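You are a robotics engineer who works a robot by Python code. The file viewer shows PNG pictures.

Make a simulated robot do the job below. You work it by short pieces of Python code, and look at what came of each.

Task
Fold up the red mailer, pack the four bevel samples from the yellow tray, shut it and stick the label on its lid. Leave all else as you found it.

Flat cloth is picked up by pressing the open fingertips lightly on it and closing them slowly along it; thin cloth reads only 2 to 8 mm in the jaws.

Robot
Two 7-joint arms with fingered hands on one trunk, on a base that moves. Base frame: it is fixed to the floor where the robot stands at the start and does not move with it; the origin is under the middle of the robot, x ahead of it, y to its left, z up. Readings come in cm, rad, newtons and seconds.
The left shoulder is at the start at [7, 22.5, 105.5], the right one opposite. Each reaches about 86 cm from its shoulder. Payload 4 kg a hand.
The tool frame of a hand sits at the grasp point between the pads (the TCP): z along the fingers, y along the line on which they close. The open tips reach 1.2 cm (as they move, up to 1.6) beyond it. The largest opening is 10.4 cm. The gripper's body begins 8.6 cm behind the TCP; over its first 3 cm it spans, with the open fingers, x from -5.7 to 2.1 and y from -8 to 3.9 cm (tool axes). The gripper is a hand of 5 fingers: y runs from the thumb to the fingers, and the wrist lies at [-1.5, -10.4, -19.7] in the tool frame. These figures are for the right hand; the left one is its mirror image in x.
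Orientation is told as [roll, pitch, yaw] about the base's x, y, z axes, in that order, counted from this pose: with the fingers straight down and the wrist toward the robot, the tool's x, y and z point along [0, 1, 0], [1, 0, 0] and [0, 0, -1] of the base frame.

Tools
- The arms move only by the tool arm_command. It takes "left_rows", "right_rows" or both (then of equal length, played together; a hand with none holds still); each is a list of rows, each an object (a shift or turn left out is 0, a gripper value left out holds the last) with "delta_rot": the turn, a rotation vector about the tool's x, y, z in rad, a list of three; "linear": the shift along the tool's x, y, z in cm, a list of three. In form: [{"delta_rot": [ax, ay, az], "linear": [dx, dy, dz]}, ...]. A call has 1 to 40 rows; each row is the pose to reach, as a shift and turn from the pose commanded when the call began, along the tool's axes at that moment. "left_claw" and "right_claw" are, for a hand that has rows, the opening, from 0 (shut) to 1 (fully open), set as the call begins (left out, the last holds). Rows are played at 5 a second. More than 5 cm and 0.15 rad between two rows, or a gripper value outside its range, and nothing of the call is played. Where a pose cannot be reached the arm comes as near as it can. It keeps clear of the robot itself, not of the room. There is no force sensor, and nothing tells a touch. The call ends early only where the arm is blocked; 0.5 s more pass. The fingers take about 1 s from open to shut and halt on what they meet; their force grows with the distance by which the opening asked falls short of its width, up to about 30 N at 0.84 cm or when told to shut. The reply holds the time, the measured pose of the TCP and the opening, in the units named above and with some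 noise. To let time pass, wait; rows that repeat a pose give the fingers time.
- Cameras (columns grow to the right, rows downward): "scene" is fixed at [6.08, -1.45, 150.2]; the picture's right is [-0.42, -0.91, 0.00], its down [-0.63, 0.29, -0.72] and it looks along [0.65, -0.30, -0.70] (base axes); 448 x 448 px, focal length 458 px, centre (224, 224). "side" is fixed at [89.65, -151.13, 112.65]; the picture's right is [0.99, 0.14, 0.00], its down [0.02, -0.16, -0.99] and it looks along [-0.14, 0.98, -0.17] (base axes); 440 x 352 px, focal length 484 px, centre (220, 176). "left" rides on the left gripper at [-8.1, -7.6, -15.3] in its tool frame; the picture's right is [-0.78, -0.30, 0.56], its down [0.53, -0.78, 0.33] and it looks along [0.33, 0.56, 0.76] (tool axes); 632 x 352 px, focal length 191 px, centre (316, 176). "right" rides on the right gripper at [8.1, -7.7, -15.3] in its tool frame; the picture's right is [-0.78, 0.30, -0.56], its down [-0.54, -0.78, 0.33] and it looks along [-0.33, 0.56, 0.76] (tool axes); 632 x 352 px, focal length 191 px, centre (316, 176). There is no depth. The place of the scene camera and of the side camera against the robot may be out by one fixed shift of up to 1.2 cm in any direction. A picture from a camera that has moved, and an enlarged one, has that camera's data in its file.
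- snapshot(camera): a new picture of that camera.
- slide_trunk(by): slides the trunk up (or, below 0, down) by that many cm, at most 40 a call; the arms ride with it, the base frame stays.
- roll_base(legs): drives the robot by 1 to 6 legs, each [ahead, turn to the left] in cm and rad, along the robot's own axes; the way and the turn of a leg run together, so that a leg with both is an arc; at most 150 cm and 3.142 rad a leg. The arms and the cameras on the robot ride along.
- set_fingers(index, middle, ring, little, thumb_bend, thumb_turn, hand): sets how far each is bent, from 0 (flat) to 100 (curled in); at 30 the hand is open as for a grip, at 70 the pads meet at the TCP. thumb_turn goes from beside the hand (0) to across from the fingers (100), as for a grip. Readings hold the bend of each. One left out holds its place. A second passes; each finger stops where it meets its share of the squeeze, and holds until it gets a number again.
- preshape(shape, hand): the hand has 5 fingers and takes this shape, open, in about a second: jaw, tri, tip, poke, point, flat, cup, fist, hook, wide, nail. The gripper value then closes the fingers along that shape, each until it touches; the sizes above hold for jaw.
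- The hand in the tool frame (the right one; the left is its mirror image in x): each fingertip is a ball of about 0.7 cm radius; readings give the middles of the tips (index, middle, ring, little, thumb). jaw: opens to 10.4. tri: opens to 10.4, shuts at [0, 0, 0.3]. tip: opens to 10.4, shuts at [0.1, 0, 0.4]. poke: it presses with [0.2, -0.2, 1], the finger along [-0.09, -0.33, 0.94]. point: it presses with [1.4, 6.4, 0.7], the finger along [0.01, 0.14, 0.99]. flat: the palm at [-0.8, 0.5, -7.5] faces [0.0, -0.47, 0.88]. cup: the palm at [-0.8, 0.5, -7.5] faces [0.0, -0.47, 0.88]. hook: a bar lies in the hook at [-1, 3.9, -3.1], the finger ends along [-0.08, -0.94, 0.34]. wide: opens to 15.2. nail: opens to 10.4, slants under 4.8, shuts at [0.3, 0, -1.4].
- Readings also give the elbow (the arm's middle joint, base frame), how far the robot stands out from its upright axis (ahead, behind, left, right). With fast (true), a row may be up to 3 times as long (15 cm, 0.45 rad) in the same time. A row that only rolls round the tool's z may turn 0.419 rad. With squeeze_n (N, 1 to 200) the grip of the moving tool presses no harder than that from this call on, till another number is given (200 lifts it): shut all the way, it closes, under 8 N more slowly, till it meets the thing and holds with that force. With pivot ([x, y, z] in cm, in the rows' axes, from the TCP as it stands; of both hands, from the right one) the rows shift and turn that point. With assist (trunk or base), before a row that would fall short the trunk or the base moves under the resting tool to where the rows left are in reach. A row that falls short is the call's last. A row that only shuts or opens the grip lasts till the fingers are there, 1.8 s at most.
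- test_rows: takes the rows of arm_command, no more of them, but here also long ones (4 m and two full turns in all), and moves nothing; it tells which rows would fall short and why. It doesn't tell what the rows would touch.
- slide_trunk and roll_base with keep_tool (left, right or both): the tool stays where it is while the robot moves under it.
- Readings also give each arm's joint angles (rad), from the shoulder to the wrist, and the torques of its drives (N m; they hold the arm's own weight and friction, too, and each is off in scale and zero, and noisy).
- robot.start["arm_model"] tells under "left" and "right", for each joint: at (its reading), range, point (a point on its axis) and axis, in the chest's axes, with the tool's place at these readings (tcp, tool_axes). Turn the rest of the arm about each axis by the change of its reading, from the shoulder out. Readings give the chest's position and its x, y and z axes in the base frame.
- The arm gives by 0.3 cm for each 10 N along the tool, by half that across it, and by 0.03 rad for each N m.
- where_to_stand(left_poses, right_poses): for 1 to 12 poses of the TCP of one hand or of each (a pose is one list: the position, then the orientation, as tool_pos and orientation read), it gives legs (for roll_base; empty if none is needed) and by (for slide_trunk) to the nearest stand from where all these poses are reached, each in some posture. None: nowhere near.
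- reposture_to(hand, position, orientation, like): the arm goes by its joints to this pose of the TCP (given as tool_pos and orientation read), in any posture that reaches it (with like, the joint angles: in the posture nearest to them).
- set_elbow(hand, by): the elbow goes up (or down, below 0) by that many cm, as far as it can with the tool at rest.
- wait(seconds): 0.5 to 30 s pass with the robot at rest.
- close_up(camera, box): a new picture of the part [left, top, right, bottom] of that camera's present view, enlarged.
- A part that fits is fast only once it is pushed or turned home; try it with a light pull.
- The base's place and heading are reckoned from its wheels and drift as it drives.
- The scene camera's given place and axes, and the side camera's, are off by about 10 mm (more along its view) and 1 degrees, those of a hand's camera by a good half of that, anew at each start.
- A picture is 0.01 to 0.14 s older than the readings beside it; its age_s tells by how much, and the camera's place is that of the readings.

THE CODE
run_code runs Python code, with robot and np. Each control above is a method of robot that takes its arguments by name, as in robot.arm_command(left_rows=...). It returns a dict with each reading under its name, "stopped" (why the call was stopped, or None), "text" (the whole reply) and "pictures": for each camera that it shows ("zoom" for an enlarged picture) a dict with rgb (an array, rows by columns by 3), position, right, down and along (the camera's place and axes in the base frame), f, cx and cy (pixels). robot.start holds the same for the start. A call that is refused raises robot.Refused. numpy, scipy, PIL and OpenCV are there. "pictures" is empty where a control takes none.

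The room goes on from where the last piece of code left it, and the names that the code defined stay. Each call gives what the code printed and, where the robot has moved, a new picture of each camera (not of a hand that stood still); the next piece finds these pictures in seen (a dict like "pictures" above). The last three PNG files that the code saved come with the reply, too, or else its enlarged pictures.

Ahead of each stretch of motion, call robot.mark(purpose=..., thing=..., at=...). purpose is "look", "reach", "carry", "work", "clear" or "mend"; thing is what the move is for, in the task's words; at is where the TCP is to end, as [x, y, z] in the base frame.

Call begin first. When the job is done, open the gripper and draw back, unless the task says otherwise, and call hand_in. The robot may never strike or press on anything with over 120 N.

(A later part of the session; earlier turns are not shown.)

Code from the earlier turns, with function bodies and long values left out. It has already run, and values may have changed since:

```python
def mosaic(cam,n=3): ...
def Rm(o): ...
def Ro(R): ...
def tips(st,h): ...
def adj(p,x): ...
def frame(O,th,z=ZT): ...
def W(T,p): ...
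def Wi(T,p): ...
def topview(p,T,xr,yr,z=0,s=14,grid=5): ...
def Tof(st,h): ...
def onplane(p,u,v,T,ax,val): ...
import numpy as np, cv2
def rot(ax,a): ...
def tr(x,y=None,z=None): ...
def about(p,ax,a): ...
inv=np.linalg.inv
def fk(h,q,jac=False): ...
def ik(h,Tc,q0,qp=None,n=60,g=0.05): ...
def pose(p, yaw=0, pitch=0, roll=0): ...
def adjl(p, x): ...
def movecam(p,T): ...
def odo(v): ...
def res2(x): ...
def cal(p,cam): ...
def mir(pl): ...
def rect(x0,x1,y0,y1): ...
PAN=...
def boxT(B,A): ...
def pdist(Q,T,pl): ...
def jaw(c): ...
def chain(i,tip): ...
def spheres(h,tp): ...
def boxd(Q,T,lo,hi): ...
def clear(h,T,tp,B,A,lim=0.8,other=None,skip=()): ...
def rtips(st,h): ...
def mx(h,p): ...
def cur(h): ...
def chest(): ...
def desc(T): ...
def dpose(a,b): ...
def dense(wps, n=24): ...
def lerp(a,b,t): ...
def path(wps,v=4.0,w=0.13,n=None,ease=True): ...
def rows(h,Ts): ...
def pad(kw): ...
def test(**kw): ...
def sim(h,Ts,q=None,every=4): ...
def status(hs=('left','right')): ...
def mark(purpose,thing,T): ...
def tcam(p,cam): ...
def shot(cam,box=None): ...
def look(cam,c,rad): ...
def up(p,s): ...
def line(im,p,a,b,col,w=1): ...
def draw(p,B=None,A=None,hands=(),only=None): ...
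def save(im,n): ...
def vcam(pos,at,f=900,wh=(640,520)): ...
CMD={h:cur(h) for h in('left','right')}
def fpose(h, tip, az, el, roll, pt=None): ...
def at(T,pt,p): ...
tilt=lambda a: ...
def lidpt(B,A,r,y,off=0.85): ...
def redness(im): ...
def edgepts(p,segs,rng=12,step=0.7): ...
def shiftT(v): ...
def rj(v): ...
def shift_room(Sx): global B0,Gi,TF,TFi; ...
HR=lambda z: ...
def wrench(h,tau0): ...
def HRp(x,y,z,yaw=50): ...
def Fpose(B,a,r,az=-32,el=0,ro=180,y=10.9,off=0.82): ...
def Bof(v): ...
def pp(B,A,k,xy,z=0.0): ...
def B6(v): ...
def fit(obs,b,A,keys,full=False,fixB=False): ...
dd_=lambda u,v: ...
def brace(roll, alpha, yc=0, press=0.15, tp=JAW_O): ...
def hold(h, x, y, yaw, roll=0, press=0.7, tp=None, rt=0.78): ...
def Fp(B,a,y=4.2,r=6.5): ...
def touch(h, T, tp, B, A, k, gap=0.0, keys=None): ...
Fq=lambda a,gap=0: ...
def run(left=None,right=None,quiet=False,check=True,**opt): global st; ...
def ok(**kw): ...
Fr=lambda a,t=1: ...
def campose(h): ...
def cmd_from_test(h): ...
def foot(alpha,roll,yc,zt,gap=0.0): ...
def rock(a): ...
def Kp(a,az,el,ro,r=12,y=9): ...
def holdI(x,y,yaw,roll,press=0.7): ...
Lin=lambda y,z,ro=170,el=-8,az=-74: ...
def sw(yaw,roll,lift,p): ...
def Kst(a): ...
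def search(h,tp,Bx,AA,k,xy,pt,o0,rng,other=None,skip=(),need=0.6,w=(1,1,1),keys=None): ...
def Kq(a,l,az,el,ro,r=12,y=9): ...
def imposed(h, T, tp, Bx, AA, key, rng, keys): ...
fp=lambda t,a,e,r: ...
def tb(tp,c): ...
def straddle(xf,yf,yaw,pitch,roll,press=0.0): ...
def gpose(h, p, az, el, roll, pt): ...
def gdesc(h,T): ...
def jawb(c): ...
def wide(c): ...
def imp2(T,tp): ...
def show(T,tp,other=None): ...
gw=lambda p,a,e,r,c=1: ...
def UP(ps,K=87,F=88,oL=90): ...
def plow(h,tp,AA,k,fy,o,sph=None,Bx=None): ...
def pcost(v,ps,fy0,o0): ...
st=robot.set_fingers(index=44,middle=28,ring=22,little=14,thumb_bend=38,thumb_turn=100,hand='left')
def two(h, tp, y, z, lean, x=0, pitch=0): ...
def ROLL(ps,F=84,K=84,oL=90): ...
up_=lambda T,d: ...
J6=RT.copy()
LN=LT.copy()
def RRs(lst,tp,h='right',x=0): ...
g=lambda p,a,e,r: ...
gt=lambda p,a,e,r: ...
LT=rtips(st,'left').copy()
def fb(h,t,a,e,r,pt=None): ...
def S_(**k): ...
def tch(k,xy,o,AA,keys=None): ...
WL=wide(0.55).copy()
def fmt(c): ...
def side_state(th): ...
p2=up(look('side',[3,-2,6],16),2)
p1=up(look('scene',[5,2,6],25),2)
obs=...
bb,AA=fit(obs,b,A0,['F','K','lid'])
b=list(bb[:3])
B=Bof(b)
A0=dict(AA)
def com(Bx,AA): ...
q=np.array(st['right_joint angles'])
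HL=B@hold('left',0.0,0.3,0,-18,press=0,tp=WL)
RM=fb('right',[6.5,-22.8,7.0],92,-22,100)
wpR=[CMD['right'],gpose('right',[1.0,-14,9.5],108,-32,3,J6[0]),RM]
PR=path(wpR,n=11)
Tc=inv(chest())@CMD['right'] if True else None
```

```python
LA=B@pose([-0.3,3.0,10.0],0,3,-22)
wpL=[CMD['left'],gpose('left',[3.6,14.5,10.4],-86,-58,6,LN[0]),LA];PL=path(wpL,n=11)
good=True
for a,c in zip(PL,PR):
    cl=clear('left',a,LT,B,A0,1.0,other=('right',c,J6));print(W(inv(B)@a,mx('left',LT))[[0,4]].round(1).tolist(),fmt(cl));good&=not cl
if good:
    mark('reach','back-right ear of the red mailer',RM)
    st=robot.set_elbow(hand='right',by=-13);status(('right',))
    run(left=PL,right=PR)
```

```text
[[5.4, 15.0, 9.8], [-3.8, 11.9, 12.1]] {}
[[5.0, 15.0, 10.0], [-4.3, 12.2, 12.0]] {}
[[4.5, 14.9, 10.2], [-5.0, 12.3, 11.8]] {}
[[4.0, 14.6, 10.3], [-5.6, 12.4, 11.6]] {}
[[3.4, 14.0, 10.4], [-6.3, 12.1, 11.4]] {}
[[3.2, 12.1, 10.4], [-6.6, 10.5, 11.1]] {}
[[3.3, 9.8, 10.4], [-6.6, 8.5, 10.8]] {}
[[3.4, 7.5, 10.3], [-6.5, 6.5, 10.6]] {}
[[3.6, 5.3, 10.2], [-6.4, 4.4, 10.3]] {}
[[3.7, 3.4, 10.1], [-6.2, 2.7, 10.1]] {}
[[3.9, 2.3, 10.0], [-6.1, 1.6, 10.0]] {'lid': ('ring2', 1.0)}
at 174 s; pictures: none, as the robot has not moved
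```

```python
LA=B@pose([-0.6,3.0,10.0],0,3,-22);PL=path([CMD['left'],wpL[1],LA],n=11)
mark('reach','back-right ear of the red mailer',RM)
st=robot.set_elbow(hand='right',by=-13);status(('right',))
run(left=PL,right=PR)
p1=up(look('scene',[5,0,6],26),2);save(draw(p1,B,A0),'a.png')
```

```text
right ([3.91, -2.64, 8.7], [-6.8, -2.3, 48.2]) err [ 0.07 -0.1   0.14] [ 0.  -0.2  0. ] open 6.42 [45.0, 46.0, 45.0, 44.0, 45.0, 100.0] 
   q [0.187, 0.574, -0.604, 2.346, 0.389, -1.114, 1.405] tau [8.67, 3.97, 3.33, 5.97, -0.11, 0.92, -0.04] elb [-24. -39.   8.] 
   tips [[7.93, -2.39, 8.74], [7.61, -3.43, 7.44], [7.58, -4.95, 6.42], [7.52, -6.84, 6.21], [0.04, -1.92, 8.6]]
t 177.9
left ([6.35, 8.69, 10.02], [-15.0, 4.1, -22.5]) err [-0.1   0.01  0.02] [-0.7 -1.   0.2] open 7.51 [44.0, 28.0, 22.0, 15.0, 42.0, 97.0] 
   q [0.651, 0.822, -0.815, 2.244, 0.796, -1.155, 0.953] tau [9.41, 5.13, 5.56, 3.14, -0.27, 1.0, -0.08] elb [-18.  46.  18.] 
   tips [[10.17, 6.93, 10.15], [12.72, 7.83, 9.77], [13.94, 9.49, 9.8], [14.09, 12.21, 11.06], [1.47, 9.64, 9.49]]
right ([0.52, -21.43, 11.1], [30.1, -22.1, 81.5]) err [-0.08 -0.05  0.09] [ 0.3 -0.3 -0.1] open 6.42 [45.0, 46.0, 45.0, 44.0, 45.0, 100.0] 
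   q [0.192, 1.147, -0.45, 1.749, 2.374, -1.126, 0.237] tau [8.62, 12.17, 6.43, 4.05, 1.09, 0.09, -0.1] elb [-27. -53.  22.] 
   tips [[3.64, -19.06, 10.13], [3.07, -19.6, 8.63], [3.03, -20.44, 7.0], [3.5, -21.85, 5.82], [-2.82, -22.96, 12.5]]
at 178 s; pictures: scene, right, left, side, a.png
```

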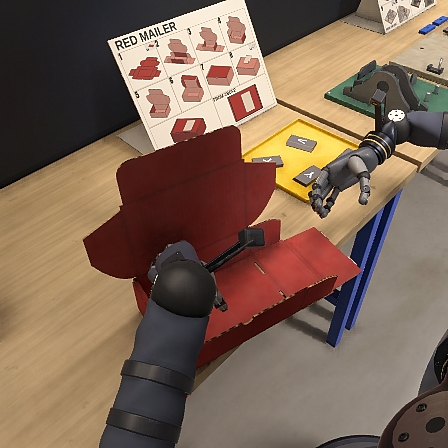

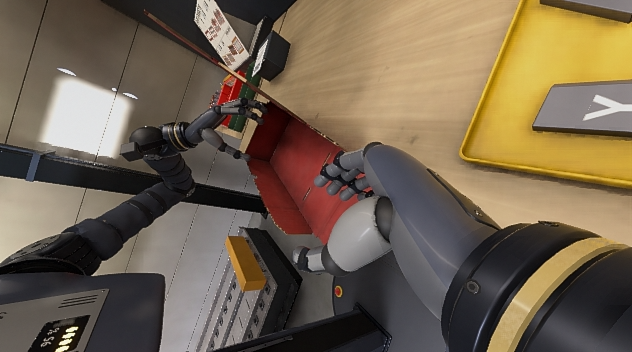

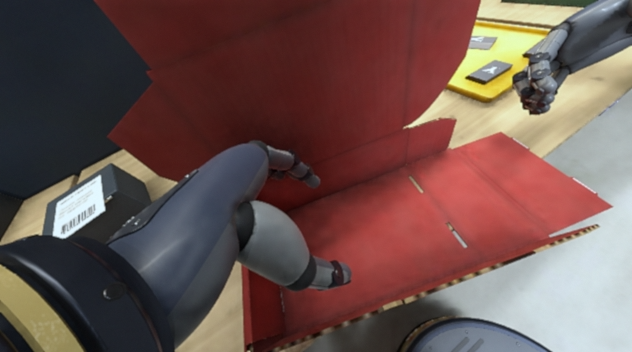

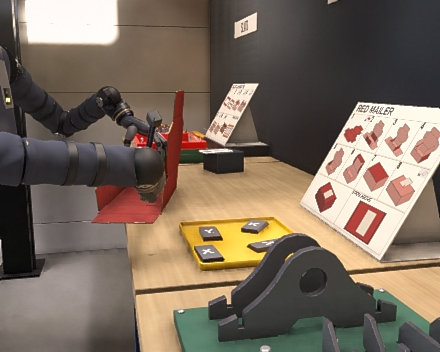

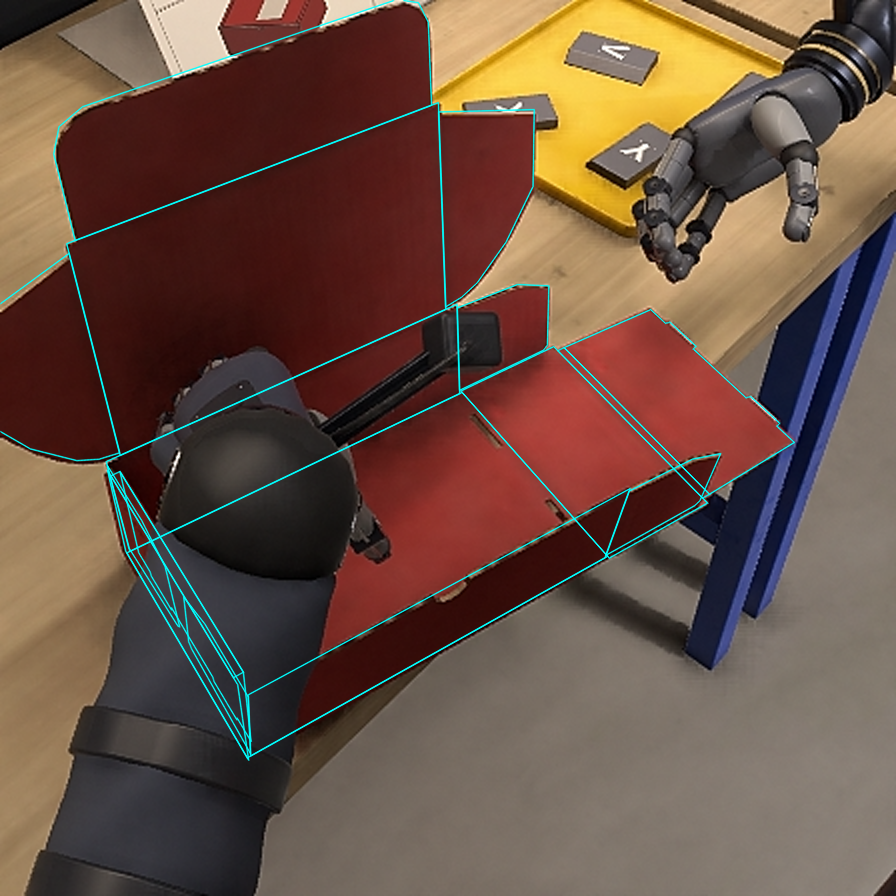

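```python
st=robot.set_fingers(index=16,middle=19,ring=15,little=14,thumb_bend=62,thumb_turn=100,hand='right')
RC=rtips(st,'right').copy();print(RC.round(2))
HL=B@hold('left',0.0,0.3,0,-18,press=0,tp=WL);HLp=tr([0,0,-0.8])@HL
PL=path([CMD['left'],tr([0,0,4.5])@B@tr([-0.3,1.0,0])@inv(B)@HL,tr([0,0,0.6])@HL],v=2.2)+[tr([0,0,-0.1])@HL,HLp]
for a in PL:print(W(inv(B)@a,mx('left',WL))[[0,4]].round(1).tolist(),fmt(clear('left',a,WL,B,A0,1.0)))
def tch(k,xy,o,AA,keys=None):
    Ts=boxT(np.eye(4),AA);return touch('right',fb('right',W(Ts[k],[xy[0],xy[1],-0.85]),*o),RC,B,AA,k,keys=keys)
oL_=('left',HL,WL);EK=[];EF=[]
for ph,o in[(0,(100,-22,100)),(25,(97,-22,100)),(55,(90,-22,100)),(85,(83,-22,100)),(116,(77,-22,100))]:
    AA=S_(eKR=ph);T=tch('eKR',(12.3,-17.5),o,AA);EK.append(T);print('K',ph,W(inv(B)@T,RC)[[1,4]].round(1).tolist(),fmt(clear('right',T,RC,B,AA,0.9,other=oL_)))
for ph,o in[(0,(38,-14,126)),(25,(44,-16,126)),(55,(54,-19,124)),(85,(64,-19,122)),(116,(74,-19,120))]:
    AA=S_(eFR=ph,eKR=62);T=tch('eFR',(-12.4,-17.5),o,AA);EF.append(T);print('F',ph,W(inv(B)@T,RC)[[1,4]].round(1).tolist(),fmt(clear('right',T,RC,B,AA,0.9,other=oL_)))
PR=path([CMD['right'],up_(EK[0],[1.3,-2.8,0.8]),up_(EK[0],[0.9,0,0])],n=len(PL))
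for c in PR:print(W(inv(B)@c,RC)[[1,4]].round(1).tolist(),fmt(clear('right',c,RC,B,A0,1.0)))
```

```text
[[ 0.78  7.84 -0.69]
 [-1.1   7.73 -0.05]
 [-2.96  7.93 -0.87]
 [-4.83  6.9  -2.79]
 [ 0.   -1.92  0.28]]
[[4.3, 1.9, 9.4], [-6.3, 2.5, 8.7]] {}
[[4.4, 1.3, 8.0], [-6.2, 1.9, 7.3]] {}
[[4.5, 0.7, 6.3], [-6.1, 1.3, 5.6]] {}
[[4.6, 0.2, 4.6], [-5.9, 0.8, 3.9]] {}
[[4.7, -0.2, 3.2], [-5.8, 0.4, 2.4]] {}
[[4.8, -0.4, 2.3], [-5.8, 0.2, 1.6]] {'base': ('thumb2', 0.58), 'table': ('thumb2', 0.78)}
[[4.8, -0.4, 1.6], [-5.8, 0.2, 0.9]] {'base': ('thumb2', -0.12), 'table': ('thumb2', 0.08)}
[[4.8, -0.4, 0.9], [-5.8, 0.2, 0.2]] {'base': ('thumb2', -0.82), 'F': ('thumb2', 0.98), 'table': ('thumb2', -0.62)}
K 0 [[9.0, -17.6, 4.7], [3.5, -24.1, 9.3]] {'eKR': ('middle2', -0.0)}
K 25 [[6.5, -17.4, 4.9], [0.7, -23.6, 9.6]] {'eKR': ('middle2', -0.0)}
K 55 [[4.0, -15.8, 5.2], [-2.6, -21.3, 9.9]] {'eKR': ('middle2', 0.0)}
K 85 [[2.6, -13.3, 5.3], [-4.5, -18.0, 10.0]] {'eKR': ('index2', 0.0)}
K 116 [[2.6, -10.5, 5.4], [-5.0, -14.4, 10.0]] {'eKR': ('index2', -0.0)}
F 0 [[-10.0, -17.6, 4.6], [-17.3, -17.1, 11.1]] {'eFR': ('index2', 0.0)}
F 25 [[-7.1, -17.6, 5.0], [-14.2, -17.7, 11.6]] {'eFR': ('index2', 0.01)}
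F 55 [[-4.1, -15.9, 5.3], [-11.1, -16.9, 12.0]] {'eFR': ('index2', 0.02)}
F 85 [[-2.7, -13.2, 5.5], [-9.6, -15.4, 12.0]] {'eFR': ('middle2', -0.0)}
F 116 [[-2.8, -10.1, 5.5], [-9.4, -13.5, 11.8]] {'eFR': ('middle2', -0.0)}
[[7.0, -22.7, 6.9], [0.8, -28.5, 11.6]] {}
[[7.8, -22.2, 6.7], [1.8, -28.2, 11.3]] {}
[[8.7, -21.7, 6.4], [2.9, -27.9, 11.0]] {}
[[9.6, -21.1, 6.0], [4.0, -27.5, 10.7]] {}
[[10.3, -20.3, 5.4], [4.8, -26.8, 10.1]] {}
[[10.2, -19.2, 5.0], [4.7, -25.7, 9.7]] {}
[[10.0, -18.2, 4.8], [4.5, -24.7, 9.5]] {}
[[9.9, -17.6, 4.7], [4.4, -24.1, 9.3]] {'eKR': ('middle2', 0.9)}
at 179 s; pictures: scene, right, side
```

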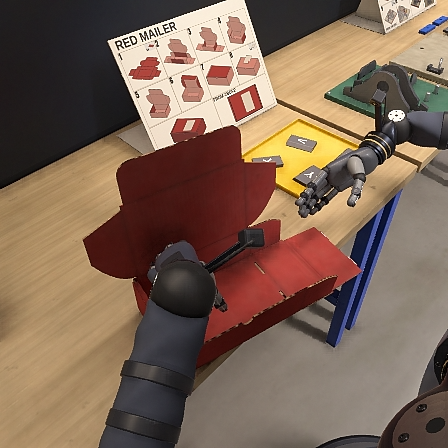

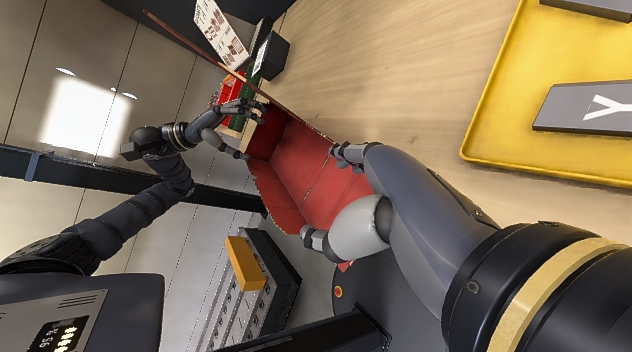

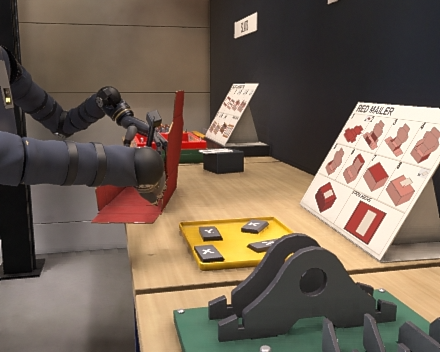

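```python
mark('reach','back-right ear of the red mailer',PR[-1])
if run(left=PL,right=PR,left_claw=0.55):
    LT=rtips(st,'left').copy();print(W(inv(B)@cur('left'),mx('left',LT)).round(2))
    P=path([CMD['right']]+EK,v=1.7)
    mark('work','back-right ear of the red mailer',P[-1])
    run(right=P)
p1=up(look('scene',[5,-4,6],22),2);save(draw(p1,B,S_(eKR=114)),'a.png')
```

```text
t 181.2
left ([6.71, 5.94, 1.66], [-15.2, 3.8, -18.4]) err [0.4  0.02 0.9 ] [-0.5 -0.4 -0.1] open 8.32 [38.0, 38.0, 38.0, 38.0, 38.0, 98.0] 
   q [0.546, 0.695, -0.944, 2.119, 0.527, -1.096, 0.948] tau [3.41, 4.09, -0.19, 0.99, 0.16, -0.75, -0.49] elb [-19.  42.  14.] 
   tips [[11.26, 3.98, 1.87], [11.79, 5.61, 1.28], [12.16, 7.19, 1.12], [12.73, 9.04, 2.06], [1.75, 7.14, 1.03]]
right ([5.52, -18.03, 8.67], [38.0, -22.1, 81.3]) err [-0.2  -0.1   0.02] [ 0.2 -0.5 -0.1] open 8.08 [16.0, 19.0, 15.0, 13.0, 39.0, 100.0] 
   q [0.496, 0.869, -0.606, 1.466, 2.194, -1.344, 0.262] tau [12.25, 8.96, 6.15, 4.83, 1.23, 0.13, -0.11] elb [-19. -47.  17.] 
   tips [[11.85, -13.8, 6.53], [10.93, -13.95, 4.78], [11.39, -15.19, 3.04], [11.42, -17.85, 2.04], [4.14, -18.77, 9.2]]
[[ 5.28 -0.28  1.87]
 [ 5.37  1.44  1.28]
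 [ 5.31  3.06  1.12]
 [ 5.37  4.99  2.06]
 [-4.73  0.28  1.03]]
t 183.9
right ([-0.71, -6.93, 9.36], [15.3, -22.3, 81.5]) err [-0.13 -0.19  0.04] [ 0.2 -0.2  0.1] open 8.12 [14.0, 19.0, 15.0, 13.0, 39.0, 100.0] 
   q [0.213, 1.025, -0.709, 2.114, 1.822, -0.496, 0.785] tau [8.59, 8.79, 5.8, 5.87, 0.5, 0.94, -0.1] elb [-26. -50.  18.] 
   tips [[6.82, -5.62, 7.16], [5.71, -5.36, 5.28], [5.77, -6.58, 3.69], [4.76, -9.03, 2.69], [-2.32, -7.19, 9.92]]
at 184 s; pictures: scene, right, left, side, a.png
```

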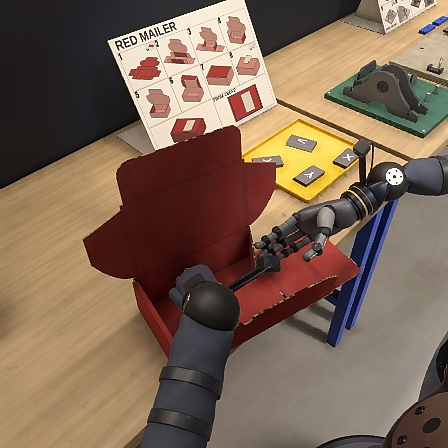

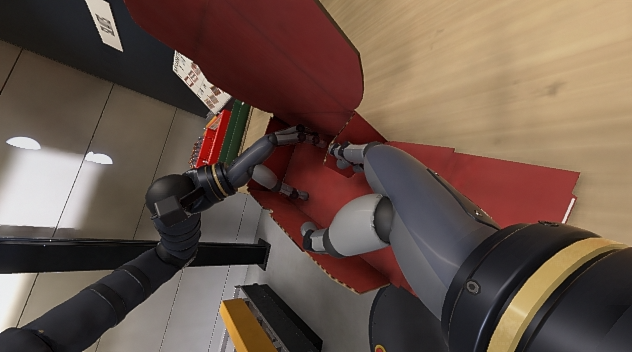

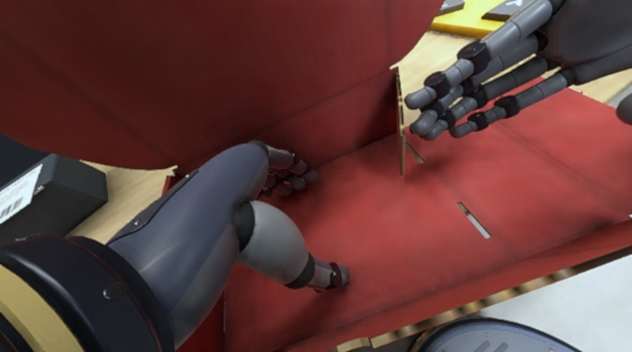

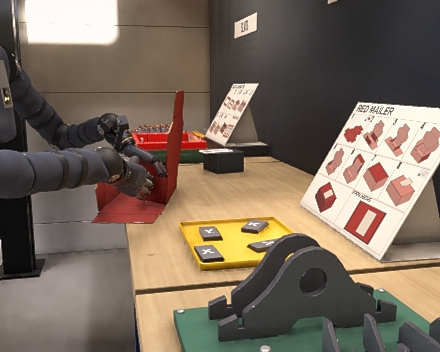

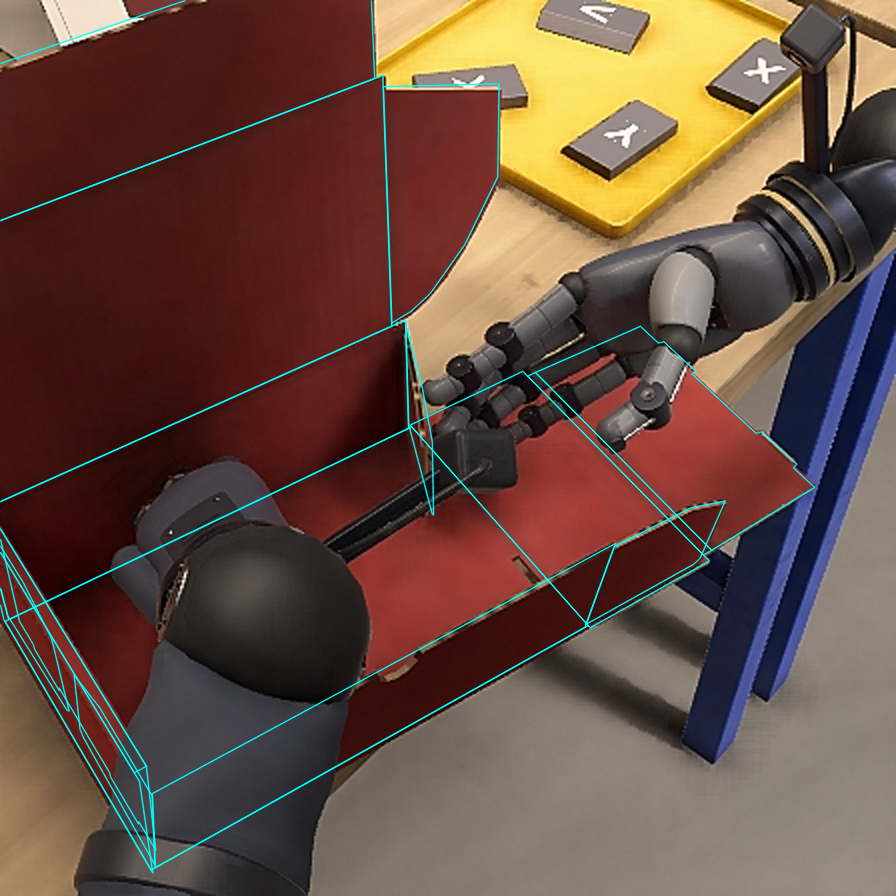

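```python
RC=rtips(st,'right').copy();print(RC.round(2));A0.update(eKR=63)
oL_=('left',cur('left'),LT)
wp=[CMD['right'],fb('right',[2.0,-17.5,5.8],74,-21,104),fb('right',[-3.5,-22.0,5.8],58,-18,116),fb('right',[-9.6,-22.0,5.2],42,-15,124),up_(EF[0],[-1.1,-1.2,0]),up_(EF[0],[-0.8,0,0])]
P1=path(wp,v=3.0)
for c in P1:print(W(inv(B)@c,RC)[[1,4]].round(1).tolist(),fmt(clear('right',c,RC,B,A0,1.0,other=oL_)))
P2=path([P1[-1]]+EF,v=1.7)
print(ok(right=P1+P2));sim('right',P1+P2)
```

```text
[[ 0.75  7.87 -0.84]
 [-1.27  7.66  0.01]
 [-3.    8.02 -0.94]
 [-4.83  6.9  -2.79]
 [-0.07 -1.71  0.18]]
[[2.5, -11.9, 5.3], [-4.8, -15.8, 10.0]] {'eKR': ('ring2', -0.74)}
[[2.5, -14.3, 5.5], [-4.8, -18.1, 10.3]] {'eKR': ('index2', -0.71)}
[[2.1, -17.2, 5.7], [-5.2, -20.7, 10.6]] {}
[[0.4, -19.1, 5.8], [-6.9, -22.1, 11.0]] {}
[[-1.1, -20.5, 5.8], [-8.4, -22.9, 11.3]] {}
[[-2.7, -21.6, 5.8], [-10.0, -23.4, 11.5]] {}
[[-4.6, -22.4, 5.7], [-11.9, -23.7, 11.6]] {}
[[-6.8, -22.7, 5.5], [-14.1, -23.6, 11.5]] {}
[[-9.0, -22.5, 5.3], [-16.2, -22.8, 11.4]] {}
[[-10.4, -20.9, 4.9], [-17.5, -20.7, 11.1]] {}
[[-11.2, -18.8, 4.6], [-18.3, -18.5, 10.9]] {}
[[-11.0, -17.5, 4.6], [-18.0, -17.2, 10.9]] {'eFR': ('index2', 0.84)}
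ok
0 [ 0.17  1.06 -0.67  2.11  1.9  -0.5   0.73] 0.0 elb [-27. -51.  19.] wr [ -5. -29.  15.]
4 [-0.66  1.19 -0.07  2.3   2.44 -0.28  0.26] 0.0 elb [-37. -54.  24.] wr [-15. -35.  14.]
8 [-1.15  0.56 -0.    2.47  2.37 -0.23 -0.01] 0.0 elb [-56. -41.  22.] wr [-30. -28.  11.]
9 [-1.15  0.37 -0.11  2.46  2.33 -0.23 -0.11] 0.4 elb [-59. -35.  21.] wr [-32. -24.  10.]
12 [-1.07  0.32 -0.27  2.43  2.26 -0.12 -0.14] 0.0 elb [-58. -33.  19.] wr [-32. -20.  10.]
16 [-0.57  0.98 -0.44  2.46  2.55  0.18  0.11] 0.0 elb [-40. -50.  18.] wr [-22. -26.  12.]
20 [ 0.39  1.17 -1.18  2.26  2.79 -0.05  0.12] 0.0 elb [-25. -52.  22.] wr [-11. -26.  13.]
at 184 s; pictures: scene, side
```

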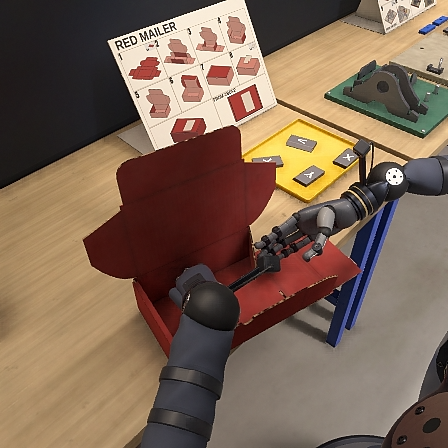

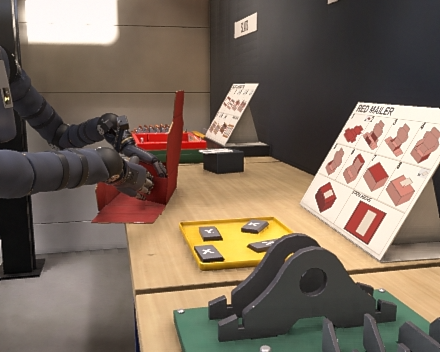

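```python
EF=[]
for ph,o in[(0,(64,-10,116)),(25,(67,-14,116)),(55,(73,-18,115)),(85,(80,-19,114)),(116,(86,-19,112))]:
    AA=S_(eFR=ph,eKR=63);T=tch('eFR',(-12.5,-17.5),o,AA);EF.append(T);print('F',ph,W(inv(B)@T,RC)[[1,4]].round(1).tolist(),fmt(clear('right',T,RC,B,AA,0.9,other=oL_)))
wp=[CMD['right'],fb('right',[2.0,-17.5,5.8],77,-21,104),fb('right',[-3.5,-21.6,5.8],72,-17,110),fb('right',[-9.2,-21.6,5.4],66,-12,115),up_(EF[0],[-1.1,-1.2,0]),up_(EF[0],[-0.9,0,0])]
P1=path(wp,v=3.0)
for c in P1:print(W(inv(B)@c,RC)[[1,4]].round(1).tolist(),fmt(clear('right',c,RC,B,A0,1.0,other=oL_)))
P2=path([P1[-1]]+EF,v=1.7)
print(ok(right=P1+P2));sim('right',P1+P2)
SW=[]
for th,xy,o in[(0,(-5.8,-19.0),(42,2,156)),(12,(-5.8,-19.0),(43,0,154)),(30,(-5.2,-18.8),(46,-3,147)),(55,(-4.4,-18.6),(54,-8,132)),(78,(-3.4,-18.6),(64,-12,112)),(90,(-2.6,-18.8),(72,-14,96))]:
    AA=side_state(th);T=tch('oR',xy,o,AA,keys=['oR','sR','iR']);SW.append(T);print(th,W(T,RC)[[0,1,2]].round(1).tolist(),fmt(clear('right',T,RC,B,AA,0.9,other=oL_)))
sim('right',P1+P2+path([P2[-1],EF[2],up_(SW[0],[-5,0,3])]+SW,v=3))
```

```text
F 0 [[-10.5, -17.6, 4.6], [-17.9, -20.6, 9.6]] {'eFR': ('index2', 0.0)}
F 25 [[-7.6, -17.8, 4.9], [-14.7, -20.9, 10.4]] {'eFR': ('index2', 0.03)}
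F 55 [[-4.5, -16.2, 5.3], [-11.2, -19.6, 11.0]] {'eFR': ('index2', 0.06)}
F 85 [[-2.8, -13.1, 5.5], [-9.1, -17.3, 11.2]] {'eFR': ('middle2', 0.0)}
F 116 [[-3.0, -10.2, 5.4], [-8.9, -15.0, 11.0]] {'eFR': ('middle2', 0.0)}
[[2.7, -11.9, 5.4], [-4.5, -15.8, 10.1]] {'eKR': ('ring2', -0.84)}
[[2.8, -14.4, 5.6], [-4.4, -18.3, 10.3]] {'eKR': ('middle2', -0.62)}
[[2.1, -17.2, 5.7], [-5.0, -21.0, 10.6]] {}
[[0.1, -19.5, 5.7], [-6.9, -23.2, 10.8]] {}
[[-2.3, -21.1, 5.7], [-9.4, -24.6, 10.9]] {}
[[-5.0, -22.0, 5.7], [-12.2, -25.4, 10.9]] {}
[[-7.9, -22.1, 5.5], [-15.1, -25.2, 10.7]] {}
[[-10.3, -21.0, 5.1], [-17.6, -24.0, 10.2]] {}
[[-11.5, -19.0, 4.6], [-18.9, -22.0, 9.6]] {}
[[-11.4, -17.6, 4.6], [-18.8, -20.6, 9.6]] {'eFR': ('index2', 0.9)}
ok
0 [ 0.18  1.05 -0.66  2.1   1.91 -0.52  0.71] 0.0 elb [-27. -51.  19.] wr [ -4. -30.  15.]
4 [-0.64  1.2  -0.05  2.21  2.53 -0.5   0.13] 0.0 elb [-37. -54.  25.] wr [-13. -37.  13.]
8 [-0.97  0.79 -0.07  2.33  2.49 -0.46 -0.16] 0.0 elb [-50. -47.  21.] wr [-26. -31.   8.]
12 [-0.78  0.97 -0.16  2.33  2.49 -0.33  0.  ] 0.0 elb [-43. -50.  21.] wr [-21. -31.  10.]
16 [-0.07  1.21 -0.64  2.23  2.39 -0.33  0.39] 0.0 elb [-31. -53.  23.] wr [-11. -31.  13.]
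19 [ 0.26  1.09 -0.86  2.12  2.21 -0.49  0.56] 0.0 elb [-26. -51.  20.] wr [ -6. -28.  13.]
0 [[-3.9, -13.2, -0.7], [-4.5, -11.1, -0.8], [-5.4, -10.2, -2.4]] {'oR': ('middle2', 0.11), 'sR': ('index2', 0.19), 'iR': ('index2', -0.0)}
12 [[-3.9, -13.2, 0.9], [-4.5, -11.1, 0.7], [-5.4, -10.3, -0.9]] {'oR': ('middle2', 0.0), 'sR': ('middle2', 0.29), 'iR': ('index2', 0.19)}
30 [[-3.0, -12.6, 3.2], [-3.8, -10.6, 2.7], [-4.7, -10.0, 1.0]] {'oR': ('middle2', 0.0), 'sR': ('middle2', 0.43), 'iR': ('index2', 0.46)}
55 [[-1.6, -10.7, 6.0], [-2.5, -9.0, 5.0], [-3.3, -9.1, 3.1]] {'oR': ('middle2', -0.0), 'sR': ('index2', 0.52), 'iR': ('index2', 0.52)}
78 [[0.1, -8.2, 7.9], [-0.9, -7.1, 6.3], [-1.3, -7.9, 4.4]] {'oR': ('middle2', 0.0), 'sR': ('index2', 0.36), 'iR': ('index2', 0.36)}
90 [[1.1, -6.6, 8.7], [0.2, -6.1, 6.7], [0.4, -7.2, 5.1]] {'eFR': ('middle2', 0.4), 'oR': ('middle2', -0.0), 'sR': ('index2', 0.32), 'iR': ('index2', 0.25)}
0 [ 0.18  1.05 -0.66  2.1   1.91 -0.52  0.71] 0.0 elb [-27. -51.  19.] wr [ -4. -30.  15.]
4 [-0.64  1.2  -0.05  2.21  2.53 -0.5   0.13] 0.0 elb [-37. -54.  25.] wr [-13. -37.  13.]
8 [-0.97  0.79 -0.07  2.33  2.49 -0.46 -0.16] 0.0 elb [-50. -47.  21.] wr [-26. -31.   8.]
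12 [-0.78  0.97 -0.16  2.33  2.49 -0.33  0.  ] 0.0 elb [-43. -50.  21.] wr [-21. -31.  10.]
16 [-0.07  1.21 -0.64  2.23  2.39 -0.33  0.39] 0.0 elb [-31. -53.  23.] wr [-11. -31.  13.]
20 [ 0.16  1.14 -0.81  2.17  2.26 -0.42  0.51] 0.0 elb [-28. -52.  21.] wr [ -8. -29.  13.]
24 [-0.75  0.93 -0.2   2.31  2.67 -0.31 -0.04] 0.0 elb [-43. -49.  19.] wr [-21. -30.   9.]
28 [-0.95  0.44 -0.18  2.19  2.79 -0.57 -0.18] 0.0 elb [-55. -37.  16.] wr [-30. -25.   3.]
32 [-0.81  0.28 -0.18  1.95  2.86 -0.68 -0.12] 0.0 elb [-53. -32.  12.] wr [-28. -24.  -3.]
36 [-0.74  0.67 -0.23  2.28  2.68 -0.26 -0.06] 0.0 elb [-48. -43.  15.] wr [-23. -27.   7.]
40 [-0.36  1.06 -0.49  2.31  2.55 -0.13 -0.02] 0.0 elb [-36. -51.  19.] wr [-16. -28.  11.]
43 [-0.02  1.18 -0.74  2.27  2.43 -0.19  0.01] 0.0 elb [-30. -53.  22.] wr [-12. -29.  13.]
at 184 s; pictures: scene, side
```

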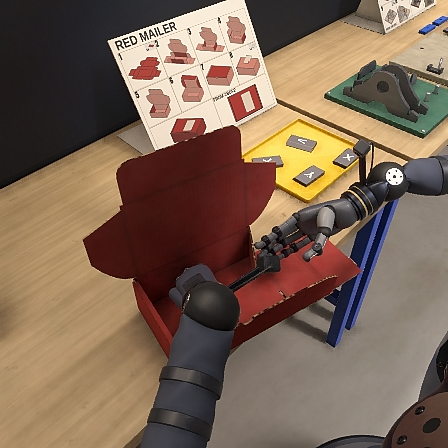

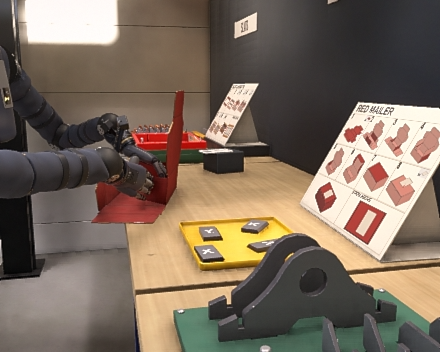

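```python
mark('reach','front-right ear of the red mailer',P1[-1])
if run(right=P1,quiet=True):
    mark('work','front-right ear of the red mailer',P2[-1])
    run(right=P2)
p1=up(look('scene',[5,-4,6],22),2);save(draw(p1,B,S_(eFR=114)),'a.png')
```

```text
t 189.7
right ([-4.79, -6.09, 10.29], [24.9, -28.6, 92.4]) err [ 0.04 -0.04  0.05] [ 0.  -0.1  0.2] open 8.12 [15.0, 19.0, 15.0, 13.0, 39.0, 100.0] 
   q [0.094, 1.0, -0.634, 2.129, 2.03, -0.6, 0.693] tau [7.34, 8.53, 5.28, 6.3, 0.85, 0.3, -0.17] elb [-28. -50.  17.] 
   tips [[2.0, -3.77, 7.17], [0.96, -3.37, 5.61], [0.63, -4.48, 3.78], [-0.35, -6.88, 2.64], [-6.32, -6.49, 11.22]]
at 190 s; pictures: scene, right, side, a.png
```

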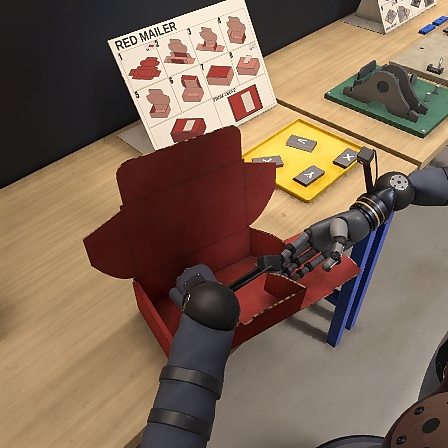

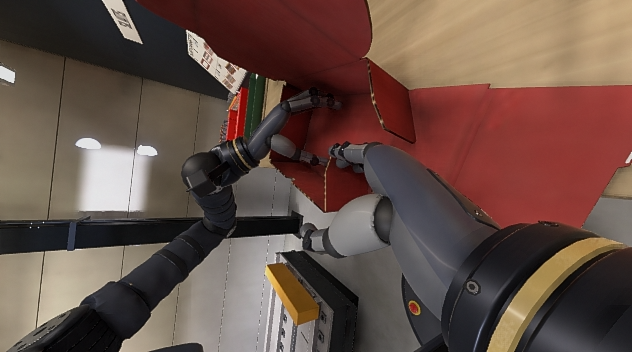

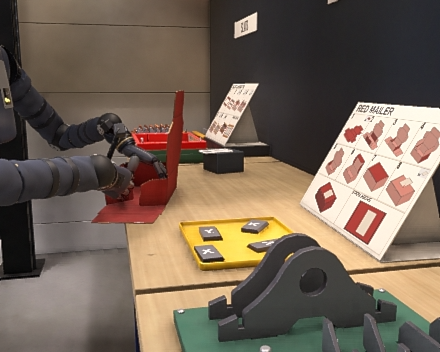

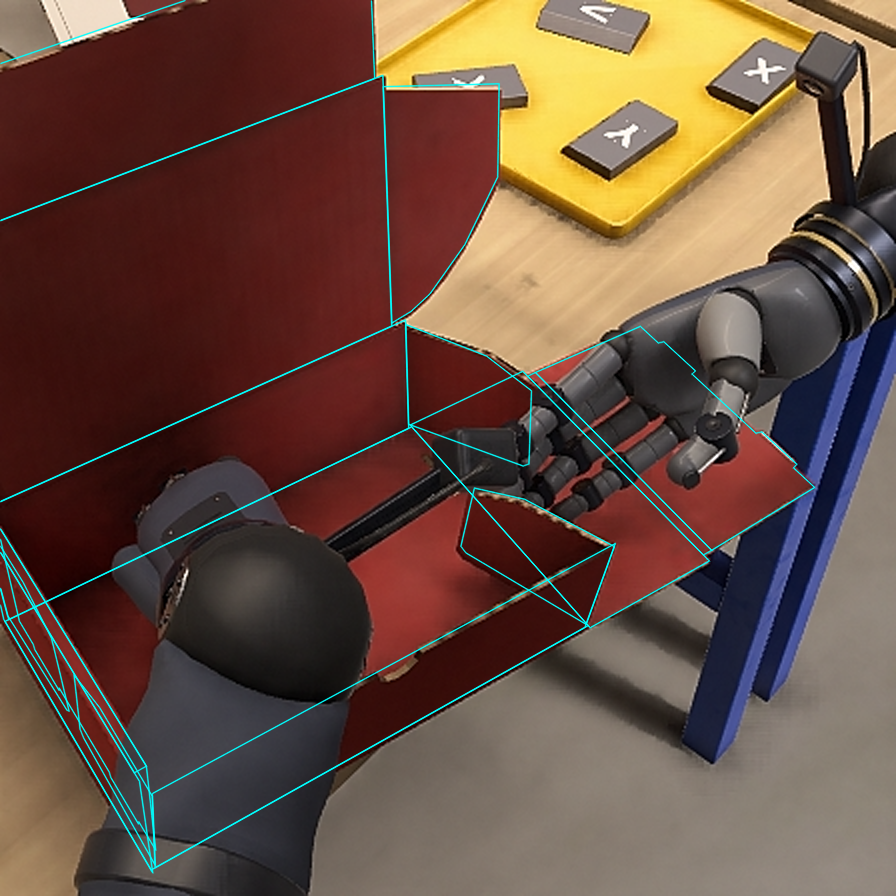

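```python
EF2=[];EK2=[]
for ph,o in[(134,(94,-22,110)),(152,(102,-25,108))]:
    AA=S_(eFR=ph,eKR=63);T=tch('eFR',(-12.5,-17.4),o,AA);EF2.append(T);print('F',ph,W(inv(B)@T,RC)[[1,4]].round(1).tolist(),fmt(clear('right',T,RC,B,AA,1.0,other=oL_)))
for ph,o in[(70,(84,-22,104)),(95,(80,-22,104)),(125,(72,-23,106)),(152,(62,-25,110))]:
    AA=S_(eKR=ph,eFR=76);T=tch('eKR',(12.4,-17.4),o,AA);EK2.append(T);print('K',ph,W(inv(B)@T,RC)[[1,4]].round(1).tolist(),fmt(clear('right',T,RC,B,AA,1.0,other=oL_)))
P1=path([CMD['right']]+EF2,v=1.6)
P2=path([EF2[-1],fb('right',[-2.9,-11,5.6],96,-23,108),fb('right',[-1.6,-15.6,5.6],90,-22,106),fb('right',[1.2,-16.9,5.5],86,-22,104),up_(EK2[0],[0,-1.0,0])],v=2.6)
for c in P2:print(W(inv(B)@c,RC)[[1,4]].round(1).tolist(),fmt(clear('right',c,RC,B,S_(eFR=152),1.0,other=oL_)))
P3=path([P2[-1]]+EK2,v=1.7)
for c in P3:print(W(inv(B)@c,RC)[[1,4]].round(1).tolist(),fmt(clear('right',c,RC,B,S_(eFR=76,eKR=160),1.0,other=oL_)))
print(ok(right=P1+P2+P3))
```

```text
F 134 [[-3.8, -8.7, 5.4], [-9.2, -14.1, 11.0]] {'eFR': ('middle2', -0.0)}
F 152 [[-5.0, -7.5, 5.2], [-9.7, -13.4, 10.9]] {'eFR': ('middle2', -0.0)}
K 70 [[3.1, -14.6, 5.3], [-3.5, -19.1, 10.3]] {'eKR': ('middle2', 0.0)}
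K 95 [[2.4, -12.3, 5.3], [-4.4, -16.4, 10.4]] {'eKR': ('index2', -0.0)}
K 125 [[2.8, -9.7, 5.3], [-4.4, -12.7, 10.6]] {'eKR': ('index2', -0.0)}
K 152 [[4.0, -7.7, 5.2], [-3.2, -9.2, 11.1]] {'eKR': ('index2', -0.0)}
[[-4.3, -8.6, 5.3], [-9.2, -14.4, 11.0]] {}
[[-3.2, -10.6, 5.5], [-8.4, -16.2, 11.1]] {'eKR': ('middle0', 0.86)}
[[-2.5, -13.1, 5.6], [-8.0, -18.5, 11.0]] {'eKR': ('middle1', 1.0)}
[[-1.8, -15.6, 5.5], [-7.7, -20.7, 10.8]] {}
[[0.4, -17.0, 5.4], [-5.9, -21.9, 10.5]] {}
[[2.3, -16.5, 5.3], [-4.2, -21.1, 10.4]] {'eKR': ('middle2', 0.65)}
[[3.1, -15.6, 5.3], [-3.5, -20.1, 10.3]] {'eKR': ('middle2', 0.19)}
[[3.1, -14.8, 5.3], [-3.4, -19.3, 10.3]] {}
[[2.8, -13.6, 5.3], [-3.9, -18.0, 10.3]] {}
[[2.4, -12.3, 5.3], [-4.4, -16.4, 10.4]] {}
[[2.4, -11.1, 5.3], [-4.6, -14.7, 10.5]] {}
[[2.7, -9.9, 5.3], [-4.5, -13.0, 10.6]] {}
[[3.1, -8.9, 5.3], [-4.1, -11.3, 10.8]] {}
[[3.6, -8.1, 5.2], [-3.6, -9.9, 10.9]] {}
[[4.0, -7.7, 5.2], [-3.2, -9.2, 11.1]] {'eKR': ('index2', 0.64)}
ok
at 190 s; pictures: scene, side
```

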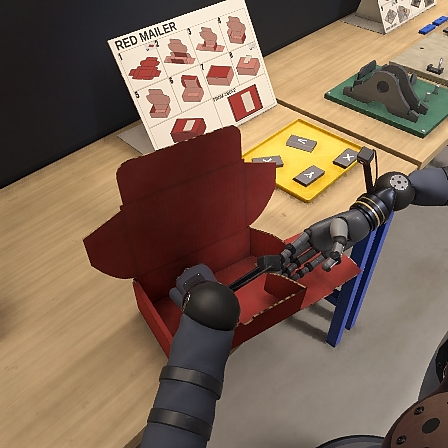

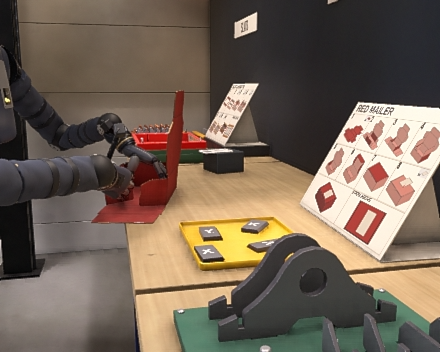

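```python
mark('work','front-right ear of the red mailer',P1[-1])
if run(right=P1):
    p0=up(look('scene',[2,-4,4],14),2);save(draw(p0,B,S_(eFR=152),only=['eFR','eKR','F','K','base']),'b.png')
    mark('reach','back-right ear of the red mailer',P2[-1])
    run(right=P2)
p1=up(look('scene',[2,-4,4],14),2);save(draw(p1,B,S_(eFR=76),only=['eFR','eKR','F','K','base']),'a.png')
```

```text
t 191.7
right ([-5.46, -3.99, 10.23], [38.1, -30.0, 84.3]) err [-0.14 -0.03  0.08] [-0.1 -0.1 -0.2] open 8.03 [15.0, 21.0, 15.0, 13.0, 40.0, 100.0] 
   q [0.382, 0.883, -0.77, 2.023, 1.936, -0.927, 0.757] tau [10.37, 6.42, 5.2, 6.05, 1.04, 0.37, -0.08] elb [-22. -47.  15.] 
   tips [[0.54, -0.11, 7.02], [-0.97, -0.16, 5.7], [-0.37, -1.56, 3.71], [-0.53, -4.26, 2.85], [-6.73, -4.68, 11.05]]
t 194.4
right ([-0.97, -12.42, 9.75], [22.0, -24.9, 84.4]) err [-0.11  0.04  0.07] [ 0.3 -0.3  0.1] open 8.07 [15.0, 19.0, 16.0, 13.0, 38.0, 100.0] 
   q [0.115, 1.082, -0.531, 1.997, 2.173, -0.742, 0.492] tau [8.17, 10.22, 5.97, 4.87, 0.9, 0.18, -0.12] elb [-28. -51.  19.] 
   tips [[6.1, -10.26, 7.18], [5.21, -10.07, 5.41], [5.11, -11.29, 3.74], [4.28, -13.81, 2.73], [-2.45, -12.76, 10.44]]
at 194 s; pictures: scene, right, side, b.png, a.png
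```

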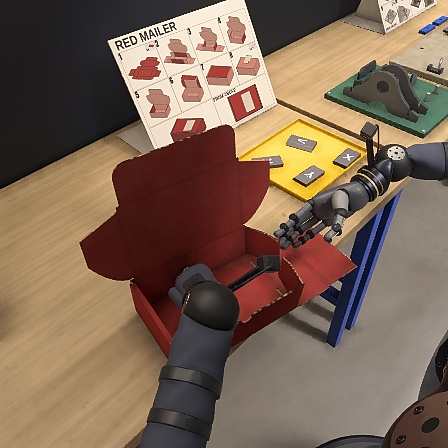

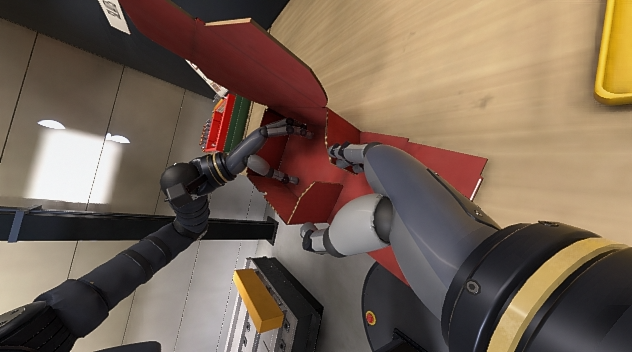

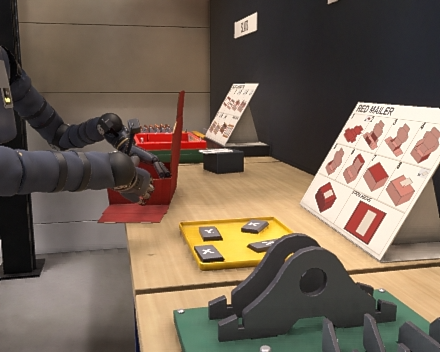

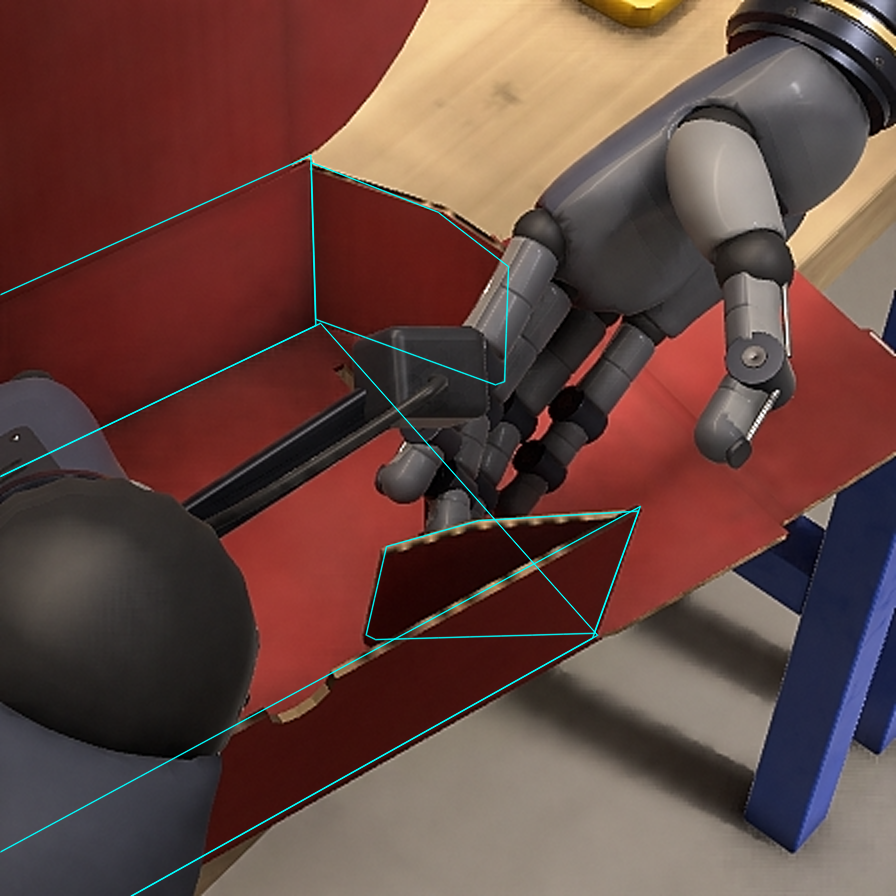

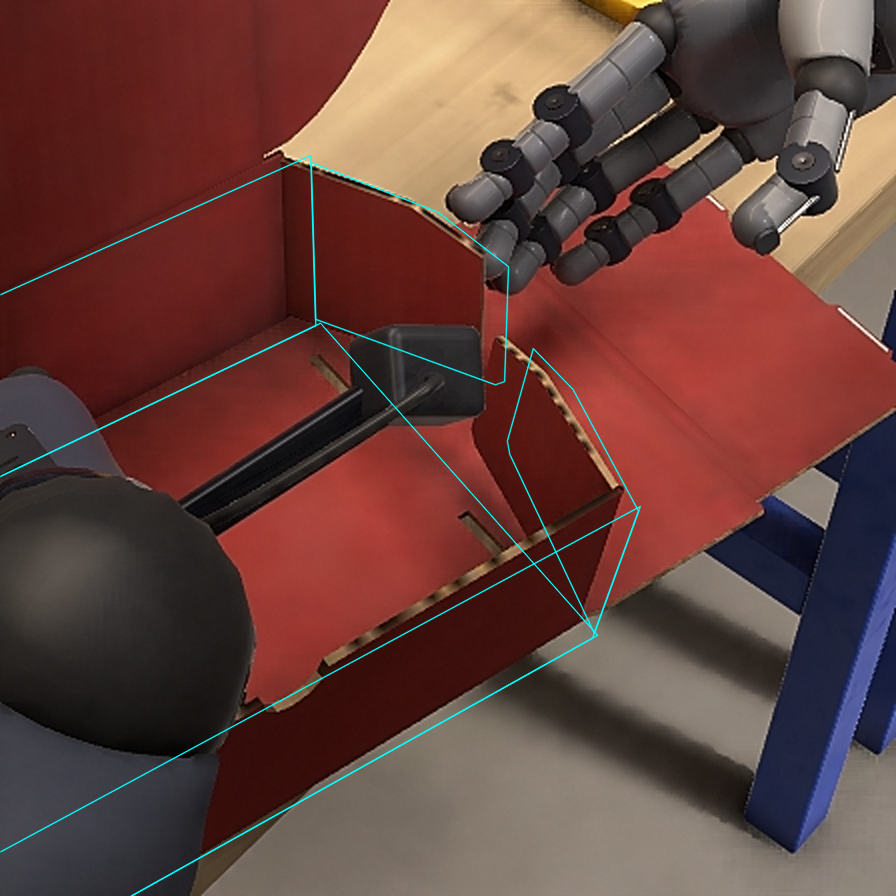

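```python
p2=up(look('side',[3,-4,5],14),2);save(p2['rgb'],'b.png')
p1=up(look('scene',[5,1,6],25),2);save(p1['rgb'],'a.png')
p3=up(shot('left'),2);save(p3['rgb'],'c.png')
```

```text
at 194 s; pictures: b.png, a.png, c.png
```

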